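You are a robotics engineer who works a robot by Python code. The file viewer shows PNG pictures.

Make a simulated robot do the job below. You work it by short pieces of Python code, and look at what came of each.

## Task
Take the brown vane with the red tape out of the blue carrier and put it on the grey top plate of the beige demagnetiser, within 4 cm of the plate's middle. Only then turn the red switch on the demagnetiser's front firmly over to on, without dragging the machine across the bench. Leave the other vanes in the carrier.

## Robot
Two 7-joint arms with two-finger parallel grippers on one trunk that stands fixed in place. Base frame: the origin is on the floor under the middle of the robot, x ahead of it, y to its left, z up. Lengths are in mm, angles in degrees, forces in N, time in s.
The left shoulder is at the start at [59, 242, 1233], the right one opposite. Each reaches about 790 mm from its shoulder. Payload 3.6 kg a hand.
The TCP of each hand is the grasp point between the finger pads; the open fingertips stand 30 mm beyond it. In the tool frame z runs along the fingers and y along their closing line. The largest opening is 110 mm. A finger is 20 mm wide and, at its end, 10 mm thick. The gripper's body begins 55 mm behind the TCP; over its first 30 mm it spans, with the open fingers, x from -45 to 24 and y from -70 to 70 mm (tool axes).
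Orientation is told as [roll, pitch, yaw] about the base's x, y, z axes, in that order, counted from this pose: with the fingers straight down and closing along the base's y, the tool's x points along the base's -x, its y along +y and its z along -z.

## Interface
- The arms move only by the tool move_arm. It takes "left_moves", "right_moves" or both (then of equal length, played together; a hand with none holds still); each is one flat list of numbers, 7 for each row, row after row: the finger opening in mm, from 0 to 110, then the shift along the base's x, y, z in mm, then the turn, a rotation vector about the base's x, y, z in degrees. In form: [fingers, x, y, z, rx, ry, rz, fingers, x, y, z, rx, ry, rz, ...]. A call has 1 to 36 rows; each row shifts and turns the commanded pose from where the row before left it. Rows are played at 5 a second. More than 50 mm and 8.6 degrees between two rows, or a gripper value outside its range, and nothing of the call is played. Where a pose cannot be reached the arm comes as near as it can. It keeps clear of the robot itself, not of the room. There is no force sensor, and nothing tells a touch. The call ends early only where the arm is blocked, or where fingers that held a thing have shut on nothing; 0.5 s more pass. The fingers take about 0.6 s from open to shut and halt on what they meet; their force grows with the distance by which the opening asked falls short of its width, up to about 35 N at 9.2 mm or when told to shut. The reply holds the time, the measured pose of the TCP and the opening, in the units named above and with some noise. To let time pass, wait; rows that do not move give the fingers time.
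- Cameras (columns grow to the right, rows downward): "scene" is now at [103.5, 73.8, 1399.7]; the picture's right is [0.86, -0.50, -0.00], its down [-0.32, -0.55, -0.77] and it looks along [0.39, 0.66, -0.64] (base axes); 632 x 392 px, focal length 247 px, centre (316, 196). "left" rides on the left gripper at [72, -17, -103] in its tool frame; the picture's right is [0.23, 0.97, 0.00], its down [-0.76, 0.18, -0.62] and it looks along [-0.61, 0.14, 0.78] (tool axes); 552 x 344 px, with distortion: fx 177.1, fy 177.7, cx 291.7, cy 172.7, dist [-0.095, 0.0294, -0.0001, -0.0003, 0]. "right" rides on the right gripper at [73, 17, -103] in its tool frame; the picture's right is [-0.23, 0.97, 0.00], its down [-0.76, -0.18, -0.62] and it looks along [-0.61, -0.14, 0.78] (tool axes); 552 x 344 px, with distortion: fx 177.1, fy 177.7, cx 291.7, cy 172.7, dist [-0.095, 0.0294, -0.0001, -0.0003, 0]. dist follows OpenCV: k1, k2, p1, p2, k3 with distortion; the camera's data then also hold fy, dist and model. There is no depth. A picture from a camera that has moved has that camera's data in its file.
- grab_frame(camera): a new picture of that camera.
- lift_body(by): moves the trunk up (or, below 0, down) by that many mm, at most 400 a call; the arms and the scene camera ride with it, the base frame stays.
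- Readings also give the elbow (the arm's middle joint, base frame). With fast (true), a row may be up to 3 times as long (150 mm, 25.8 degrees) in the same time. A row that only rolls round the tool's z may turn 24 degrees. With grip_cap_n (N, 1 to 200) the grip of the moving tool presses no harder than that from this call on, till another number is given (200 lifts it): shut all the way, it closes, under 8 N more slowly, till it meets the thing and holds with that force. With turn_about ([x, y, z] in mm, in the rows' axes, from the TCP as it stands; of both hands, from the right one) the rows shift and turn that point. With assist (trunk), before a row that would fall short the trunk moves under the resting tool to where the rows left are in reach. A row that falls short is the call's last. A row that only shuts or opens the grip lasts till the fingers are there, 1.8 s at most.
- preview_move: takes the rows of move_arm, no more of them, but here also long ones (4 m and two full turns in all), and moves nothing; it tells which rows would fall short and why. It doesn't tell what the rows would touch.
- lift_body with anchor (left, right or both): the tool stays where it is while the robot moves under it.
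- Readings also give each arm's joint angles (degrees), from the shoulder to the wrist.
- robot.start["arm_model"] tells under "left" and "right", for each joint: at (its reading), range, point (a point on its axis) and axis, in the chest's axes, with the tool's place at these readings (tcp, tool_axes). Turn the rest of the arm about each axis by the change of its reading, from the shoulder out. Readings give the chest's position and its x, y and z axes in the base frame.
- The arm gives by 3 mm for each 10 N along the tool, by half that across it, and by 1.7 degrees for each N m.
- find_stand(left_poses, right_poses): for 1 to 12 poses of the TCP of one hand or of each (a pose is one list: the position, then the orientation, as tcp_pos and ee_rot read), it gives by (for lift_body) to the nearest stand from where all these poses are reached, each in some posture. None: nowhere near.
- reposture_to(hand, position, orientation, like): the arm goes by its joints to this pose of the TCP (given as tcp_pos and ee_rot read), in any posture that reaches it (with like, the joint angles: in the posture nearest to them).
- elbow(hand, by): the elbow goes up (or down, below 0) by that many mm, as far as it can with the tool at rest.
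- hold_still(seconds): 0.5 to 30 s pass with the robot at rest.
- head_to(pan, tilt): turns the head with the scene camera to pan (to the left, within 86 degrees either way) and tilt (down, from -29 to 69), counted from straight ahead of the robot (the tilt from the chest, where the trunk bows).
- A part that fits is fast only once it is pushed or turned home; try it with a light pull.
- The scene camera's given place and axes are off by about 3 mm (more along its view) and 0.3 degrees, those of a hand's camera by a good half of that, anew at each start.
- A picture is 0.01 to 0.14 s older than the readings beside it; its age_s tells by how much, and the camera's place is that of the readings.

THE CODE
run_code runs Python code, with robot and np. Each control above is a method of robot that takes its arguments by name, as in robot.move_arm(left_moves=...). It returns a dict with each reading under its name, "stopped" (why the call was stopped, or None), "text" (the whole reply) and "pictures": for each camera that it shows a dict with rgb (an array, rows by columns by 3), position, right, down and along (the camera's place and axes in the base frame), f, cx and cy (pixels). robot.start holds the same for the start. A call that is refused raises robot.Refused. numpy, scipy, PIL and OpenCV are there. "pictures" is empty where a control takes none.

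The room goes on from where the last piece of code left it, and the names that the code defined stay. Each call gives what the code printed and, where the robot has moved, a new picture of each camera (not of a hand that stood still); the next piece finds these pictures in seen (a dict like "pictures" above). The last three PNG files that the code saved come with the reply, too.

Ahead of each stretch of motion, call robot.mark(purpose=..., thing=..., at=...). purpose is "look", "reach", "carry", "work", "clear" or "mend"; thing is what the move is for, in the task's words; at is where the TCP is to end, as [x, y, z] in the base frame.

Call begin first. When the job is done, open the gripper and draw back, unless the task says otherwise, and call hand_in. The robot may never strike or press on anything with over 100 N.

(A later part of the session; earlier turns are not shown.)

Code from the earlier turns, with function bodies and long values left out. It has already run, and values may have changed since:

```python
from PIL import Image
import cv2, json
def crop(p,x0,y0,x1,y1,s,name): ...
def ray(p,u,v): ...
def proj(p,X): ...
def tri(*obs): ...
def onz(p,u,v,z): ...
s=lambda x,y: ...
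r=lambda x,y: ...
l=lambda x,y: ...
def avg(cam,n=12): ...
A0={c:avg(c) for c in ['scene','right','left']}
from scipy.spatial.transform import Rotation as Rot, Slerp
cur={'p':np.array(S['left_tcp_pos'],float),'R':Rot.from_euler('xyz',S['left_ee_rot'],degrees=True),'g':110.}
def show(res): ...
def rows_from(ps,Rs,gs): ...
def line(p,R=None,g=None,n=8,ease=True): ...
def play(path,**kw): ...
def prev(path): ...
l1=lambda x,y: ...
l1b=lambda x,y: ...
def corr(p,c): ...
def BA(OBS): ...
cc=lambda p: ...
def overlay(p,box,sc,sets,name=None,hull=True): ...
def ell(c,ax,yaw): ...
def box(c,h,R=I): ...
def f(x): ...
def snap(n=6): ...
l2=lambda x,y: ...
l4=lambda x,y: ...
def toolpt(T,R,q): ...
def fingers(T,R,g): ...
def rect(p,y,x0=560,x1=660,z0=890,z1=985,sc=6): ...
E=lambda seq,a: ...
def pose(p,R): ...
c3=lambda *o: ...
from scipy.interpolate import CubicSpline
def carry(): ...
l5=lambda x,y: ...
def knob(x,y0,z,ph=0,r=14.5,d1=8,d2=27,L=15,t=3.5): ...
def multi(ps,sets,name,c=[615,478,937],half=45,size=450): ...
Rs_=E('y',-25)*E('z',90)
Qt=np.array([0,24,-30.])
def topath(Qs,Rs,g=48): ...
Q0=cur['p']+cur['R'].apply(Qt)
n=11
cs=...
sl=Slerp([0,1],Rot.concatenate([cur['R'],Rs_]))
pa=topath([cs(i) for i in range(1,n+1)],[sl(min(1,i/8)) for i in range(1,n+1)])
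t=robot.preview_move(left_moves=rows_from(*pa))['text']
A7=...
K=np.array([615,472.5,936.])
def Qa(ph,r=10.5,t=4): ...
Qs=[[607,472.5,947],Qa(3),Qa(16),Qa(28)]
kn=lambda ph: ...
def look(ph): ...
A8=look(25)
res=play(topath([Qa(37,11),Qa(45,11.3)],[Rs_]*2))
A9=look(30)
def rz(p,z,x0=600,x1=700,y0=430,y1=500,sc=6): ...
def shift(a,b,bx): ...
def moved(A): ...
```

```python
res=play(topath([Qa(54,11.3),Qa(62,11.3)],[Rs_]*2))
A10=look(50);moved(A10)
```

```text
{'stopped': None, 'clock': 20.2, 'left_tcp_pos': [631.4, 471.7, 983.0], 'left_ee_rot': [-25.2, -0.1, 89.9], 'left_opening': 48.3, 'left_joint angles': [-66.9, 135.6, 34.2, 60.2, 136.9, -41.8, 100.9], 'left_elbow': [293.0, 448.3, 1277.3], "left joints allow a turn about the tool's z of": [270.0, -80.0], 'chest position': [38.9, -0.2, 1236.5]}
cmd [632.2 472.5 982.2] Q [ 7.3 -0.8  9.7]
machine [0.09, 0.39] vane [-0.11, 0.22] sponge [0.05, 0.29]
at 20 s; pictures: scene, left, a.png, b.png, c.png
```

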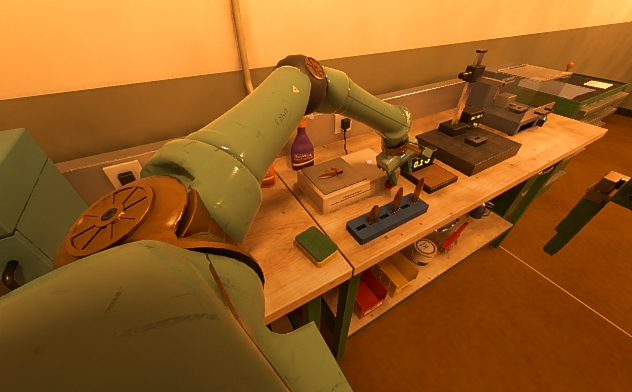

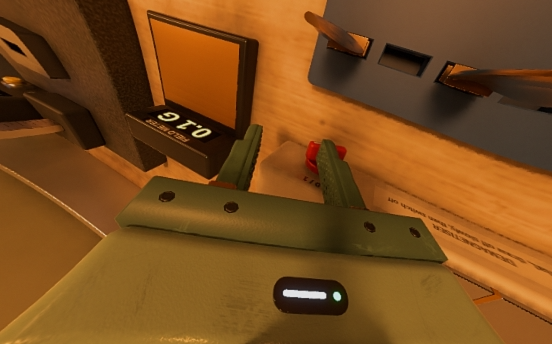

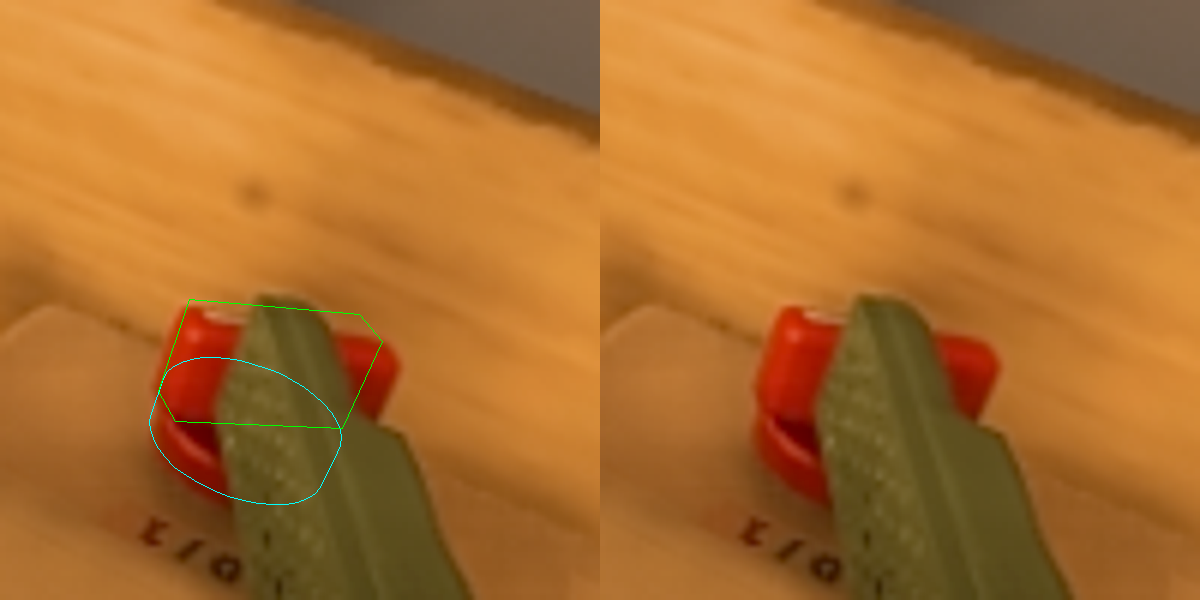

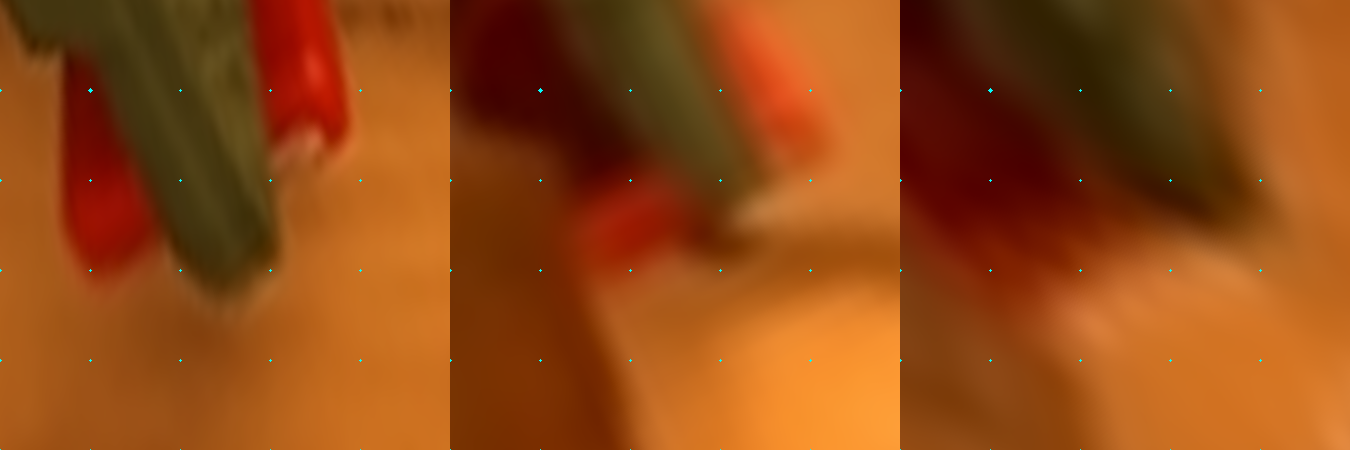

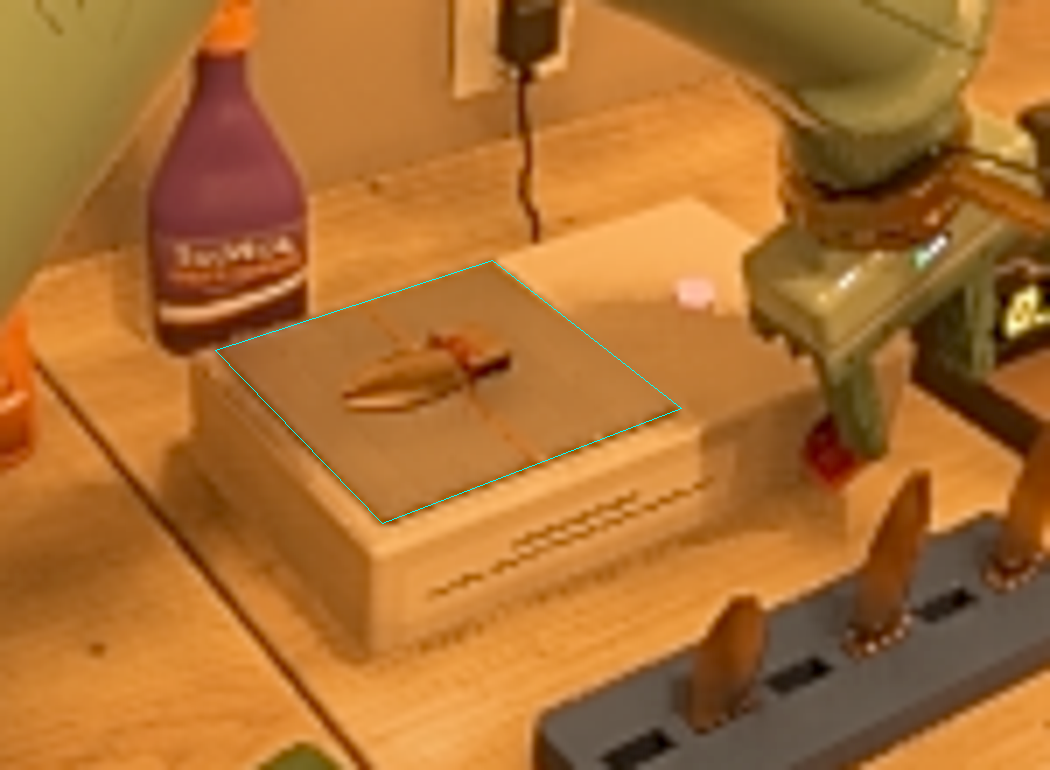

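```python
robot.mark(purpose='clear',thing="red switch on the demagnetiser's front",at=[545,450,1130])
res=play(line(cur['p']+[-5,0,14],None,48,2))
A11=look(60);moved(A11)
```

```text
{'stopped': None, 'clock': 21.0, 'left_tcp_pos': [626.9, 471.3, 994.8], 'left_ee_rot': [-25.3, -0.1, 89.9], 'left_opening': 48.3, 'left_joint angles': [-64.0, 134.5, 33.0, 62.6, 136.2, -42.6, 102.1], 'left_elbow': [284.6, 452.6, 1291.2], "left joints allow a turn about the tool's z of": [280.0, -80.0], 'chest position': [39.0, -0.2, 1236.5]}
cmd [627.2 472.5 996.2] Q [ 2.8 -1.2 21.5]
machine [0.16, 0.34] vane [0.05, 0.19] sponge [0.18, 0.31]
at 21 s; pictures: scene, left, a.png, b.png, c.png
```

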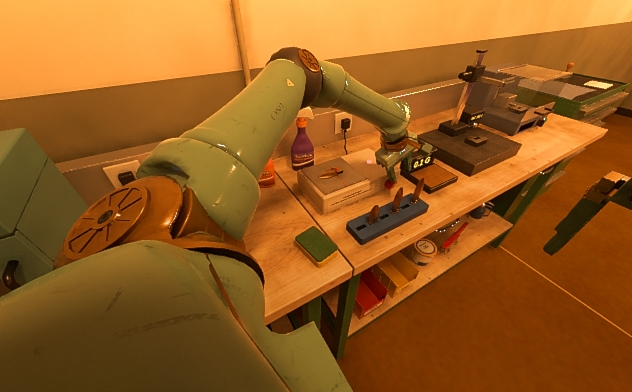

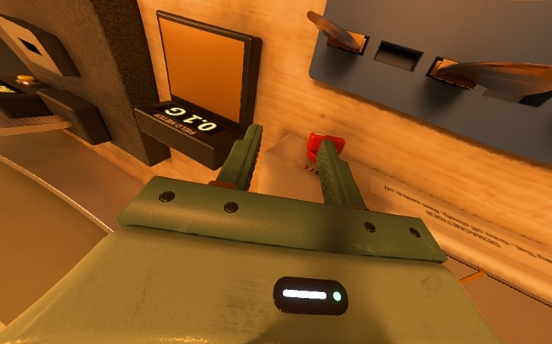

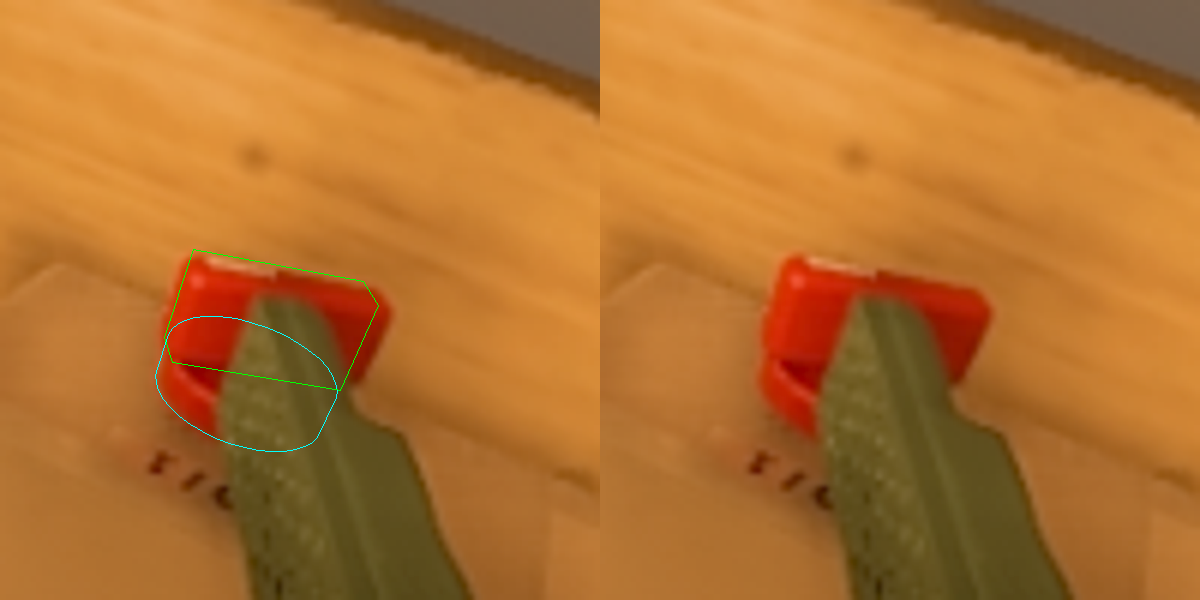

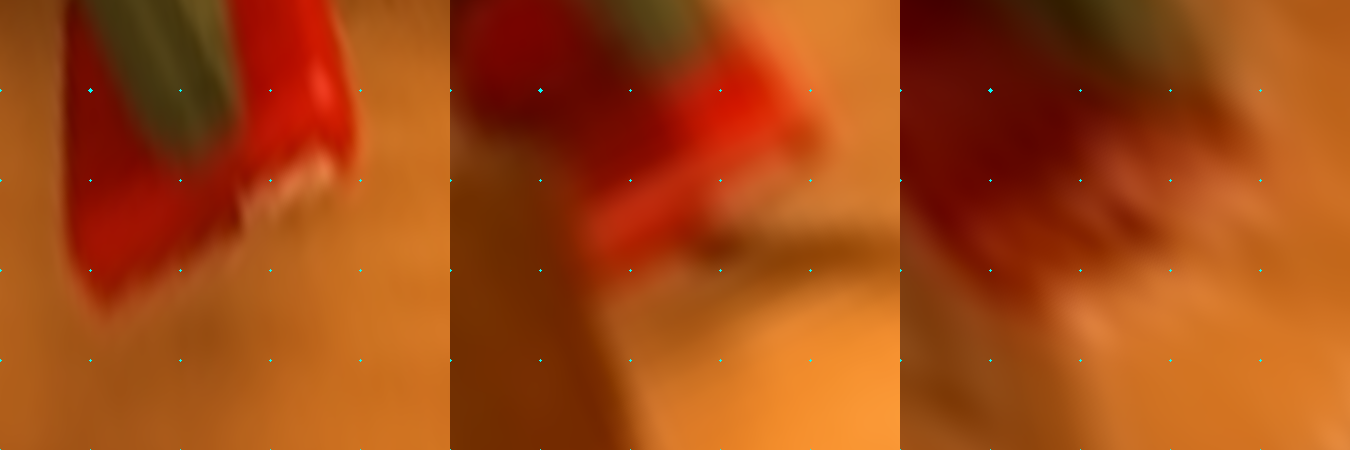

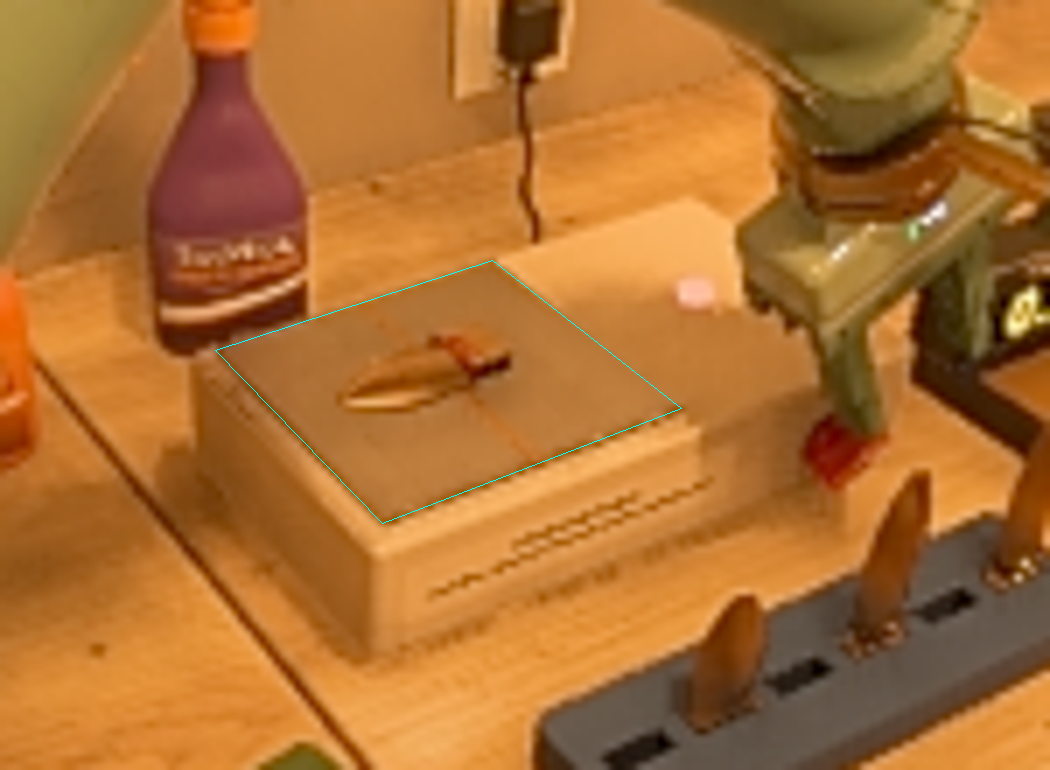

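```python
pa=line([520,440,1150],None,110,6);prev(pa)
robot.mark(purpose='clear',thing="red switch on the demagnetiser's front",at=[520,440,1150])
res=play(pa)
A12=snap();moved(A12)
print('machine vs start',shift(A0['scene'],A12['scene'],(300,185,350,216)),'carrier',shift(A0['scene'],A12['scene'],(342,222,385,248)),'sponge',shift(A0['scene'],A12['scene'],(290,222,342,270)))
Image.fromarray(np.vstack([overlay(A['scene'],(220,95,480,255),4,[]) for A in (A0,A12)])).save('a.png')
overlay(A12['left'],(150,0,552,220),3,[(ell([459.5,574,978],[40,40,.1],0),(0,255,0))],'b.png')
overlay(A12['scene'],(270,120,420,230),7,[(ell([459.5,574,978],[40,40,.1],0),(0,255,0))],'c.png');
```

```text
every row is in reach
{'stopped': None, 'clock': 22.7, 'left_tcp_pos': [518.4, 437.6, 1150.4], 'left_ee_rot': [-25.3, -0.1, 90.1], 'left_opening': 110.1, 'left_joint angles': [-17.4, 127.1, 11.9, 99.0, 128.1, -54.8, 124.6], 'left_elbow': [159.0, 486.0, 1395.7], "left joints allow a turn about the tool's z of": [310.0, -70.0], 'chest position': [38.8, -0.3, 1236.5]}
machine [0.23, 0.43] vane [-0.43, 0.11] sponge [0.22, 0.32]
machine vs start [0.23, 0.41] carrier [0.34, 0.47] sponge [0.21, 0.31]
at 23 s; pictures: scene, left, a.png, b.png, c.png
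```

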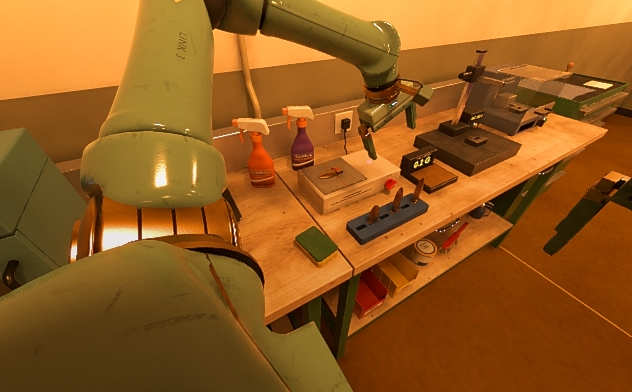

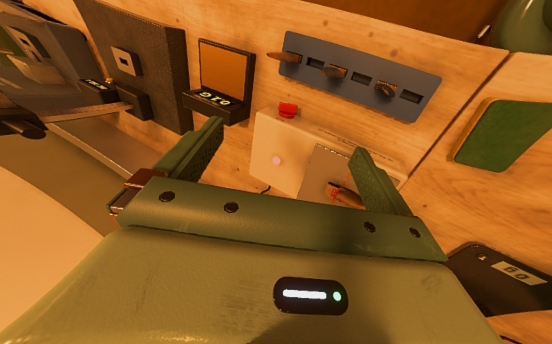

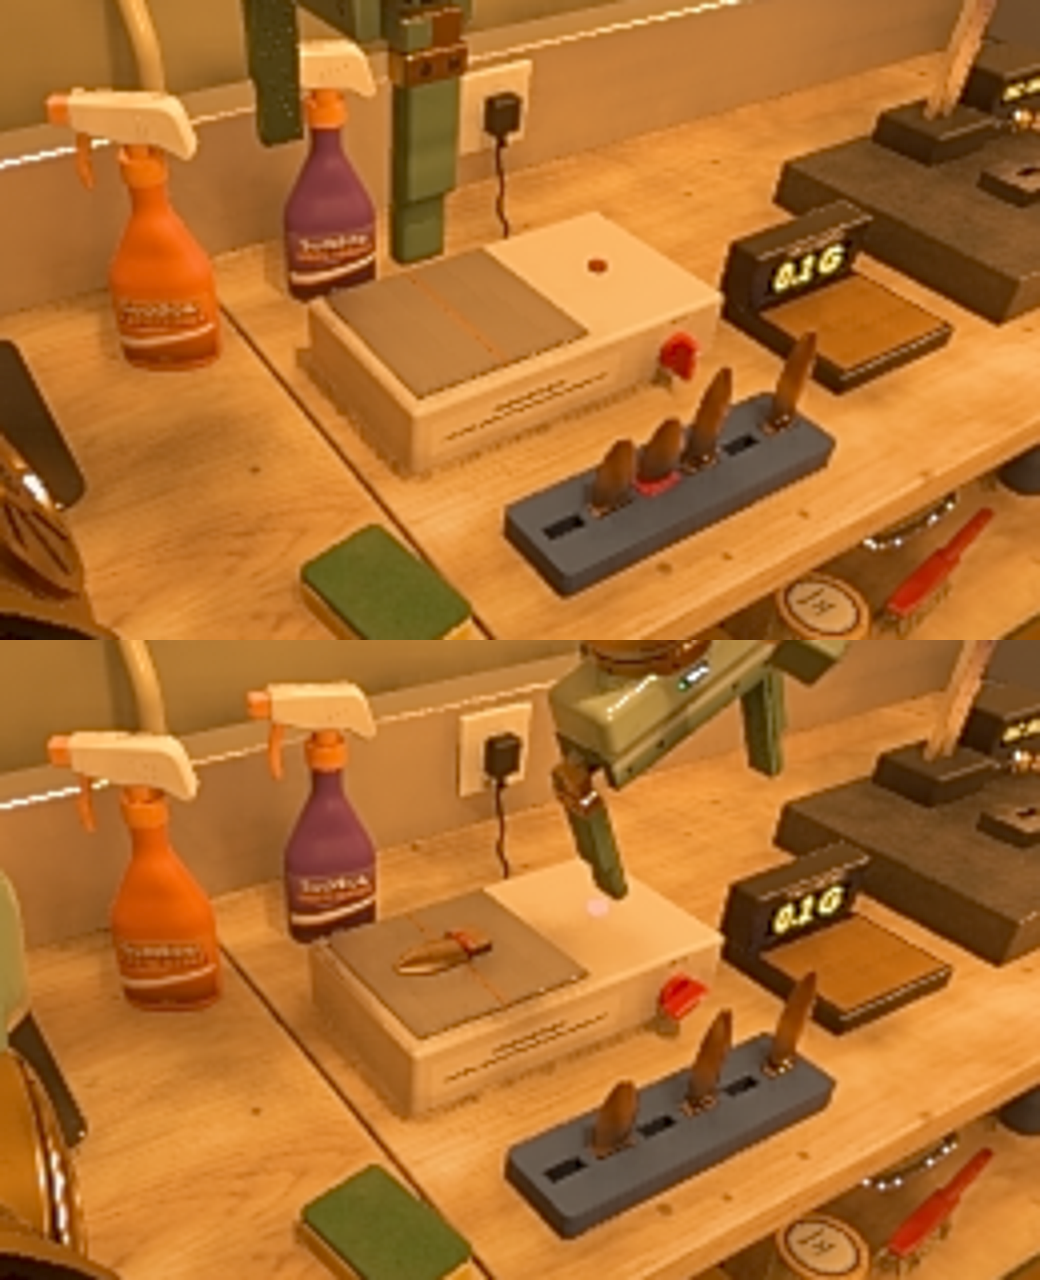

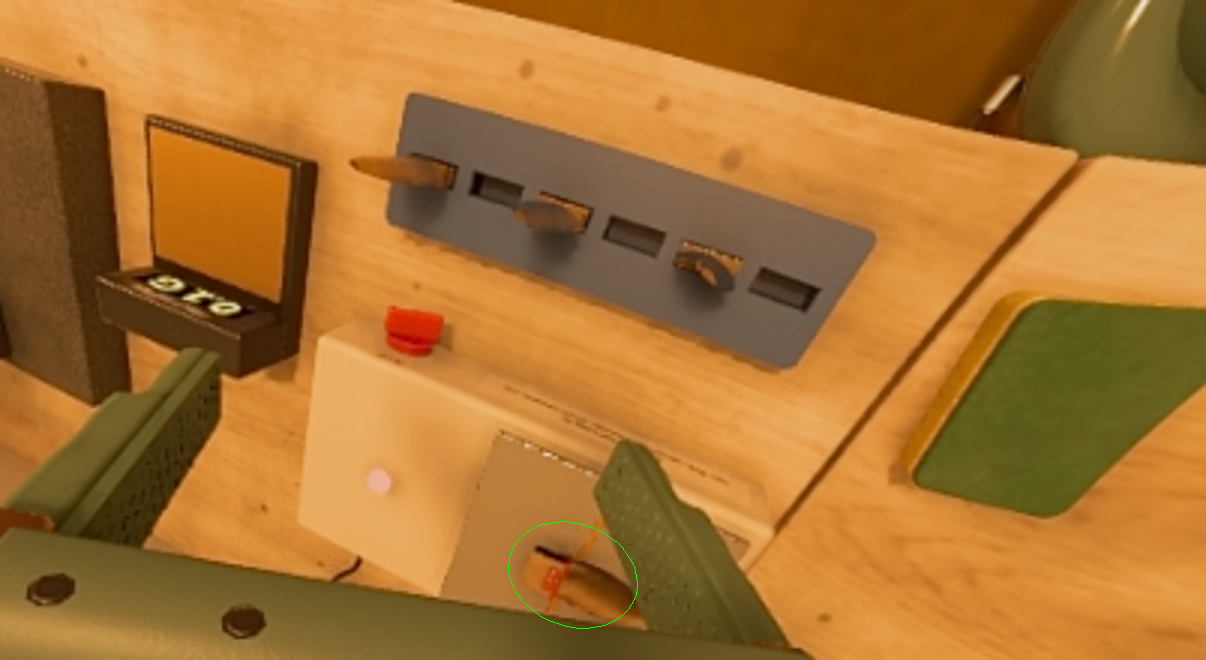

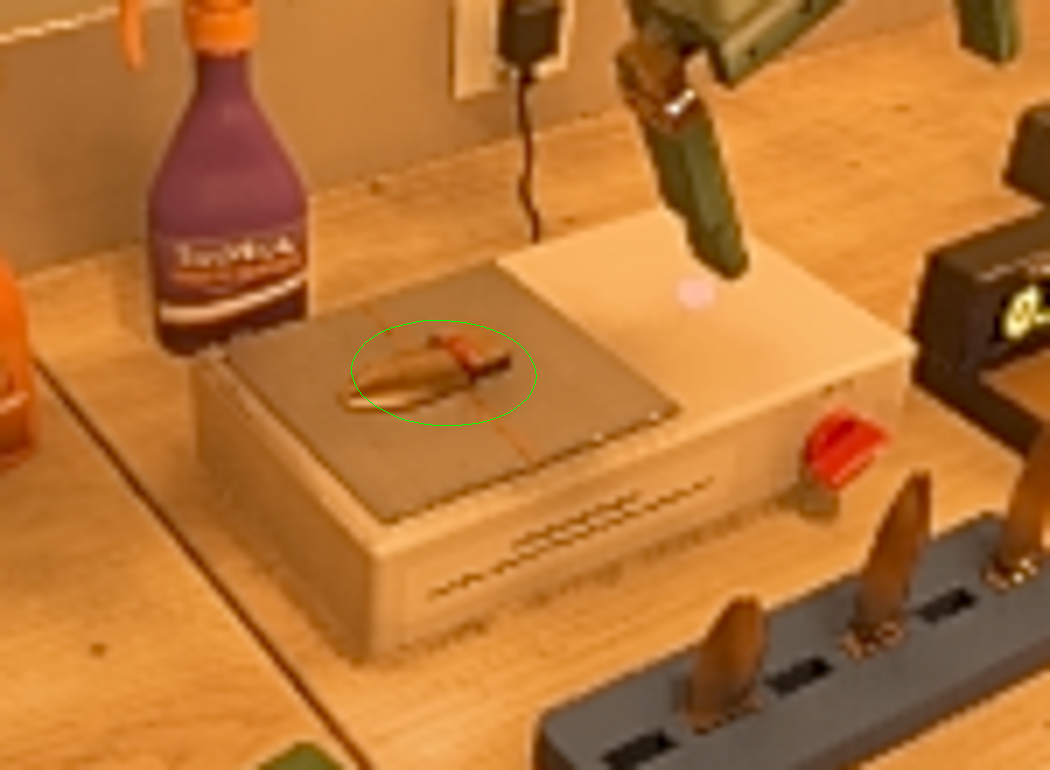

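Request:
hand_in()

```text
Handed in.
```

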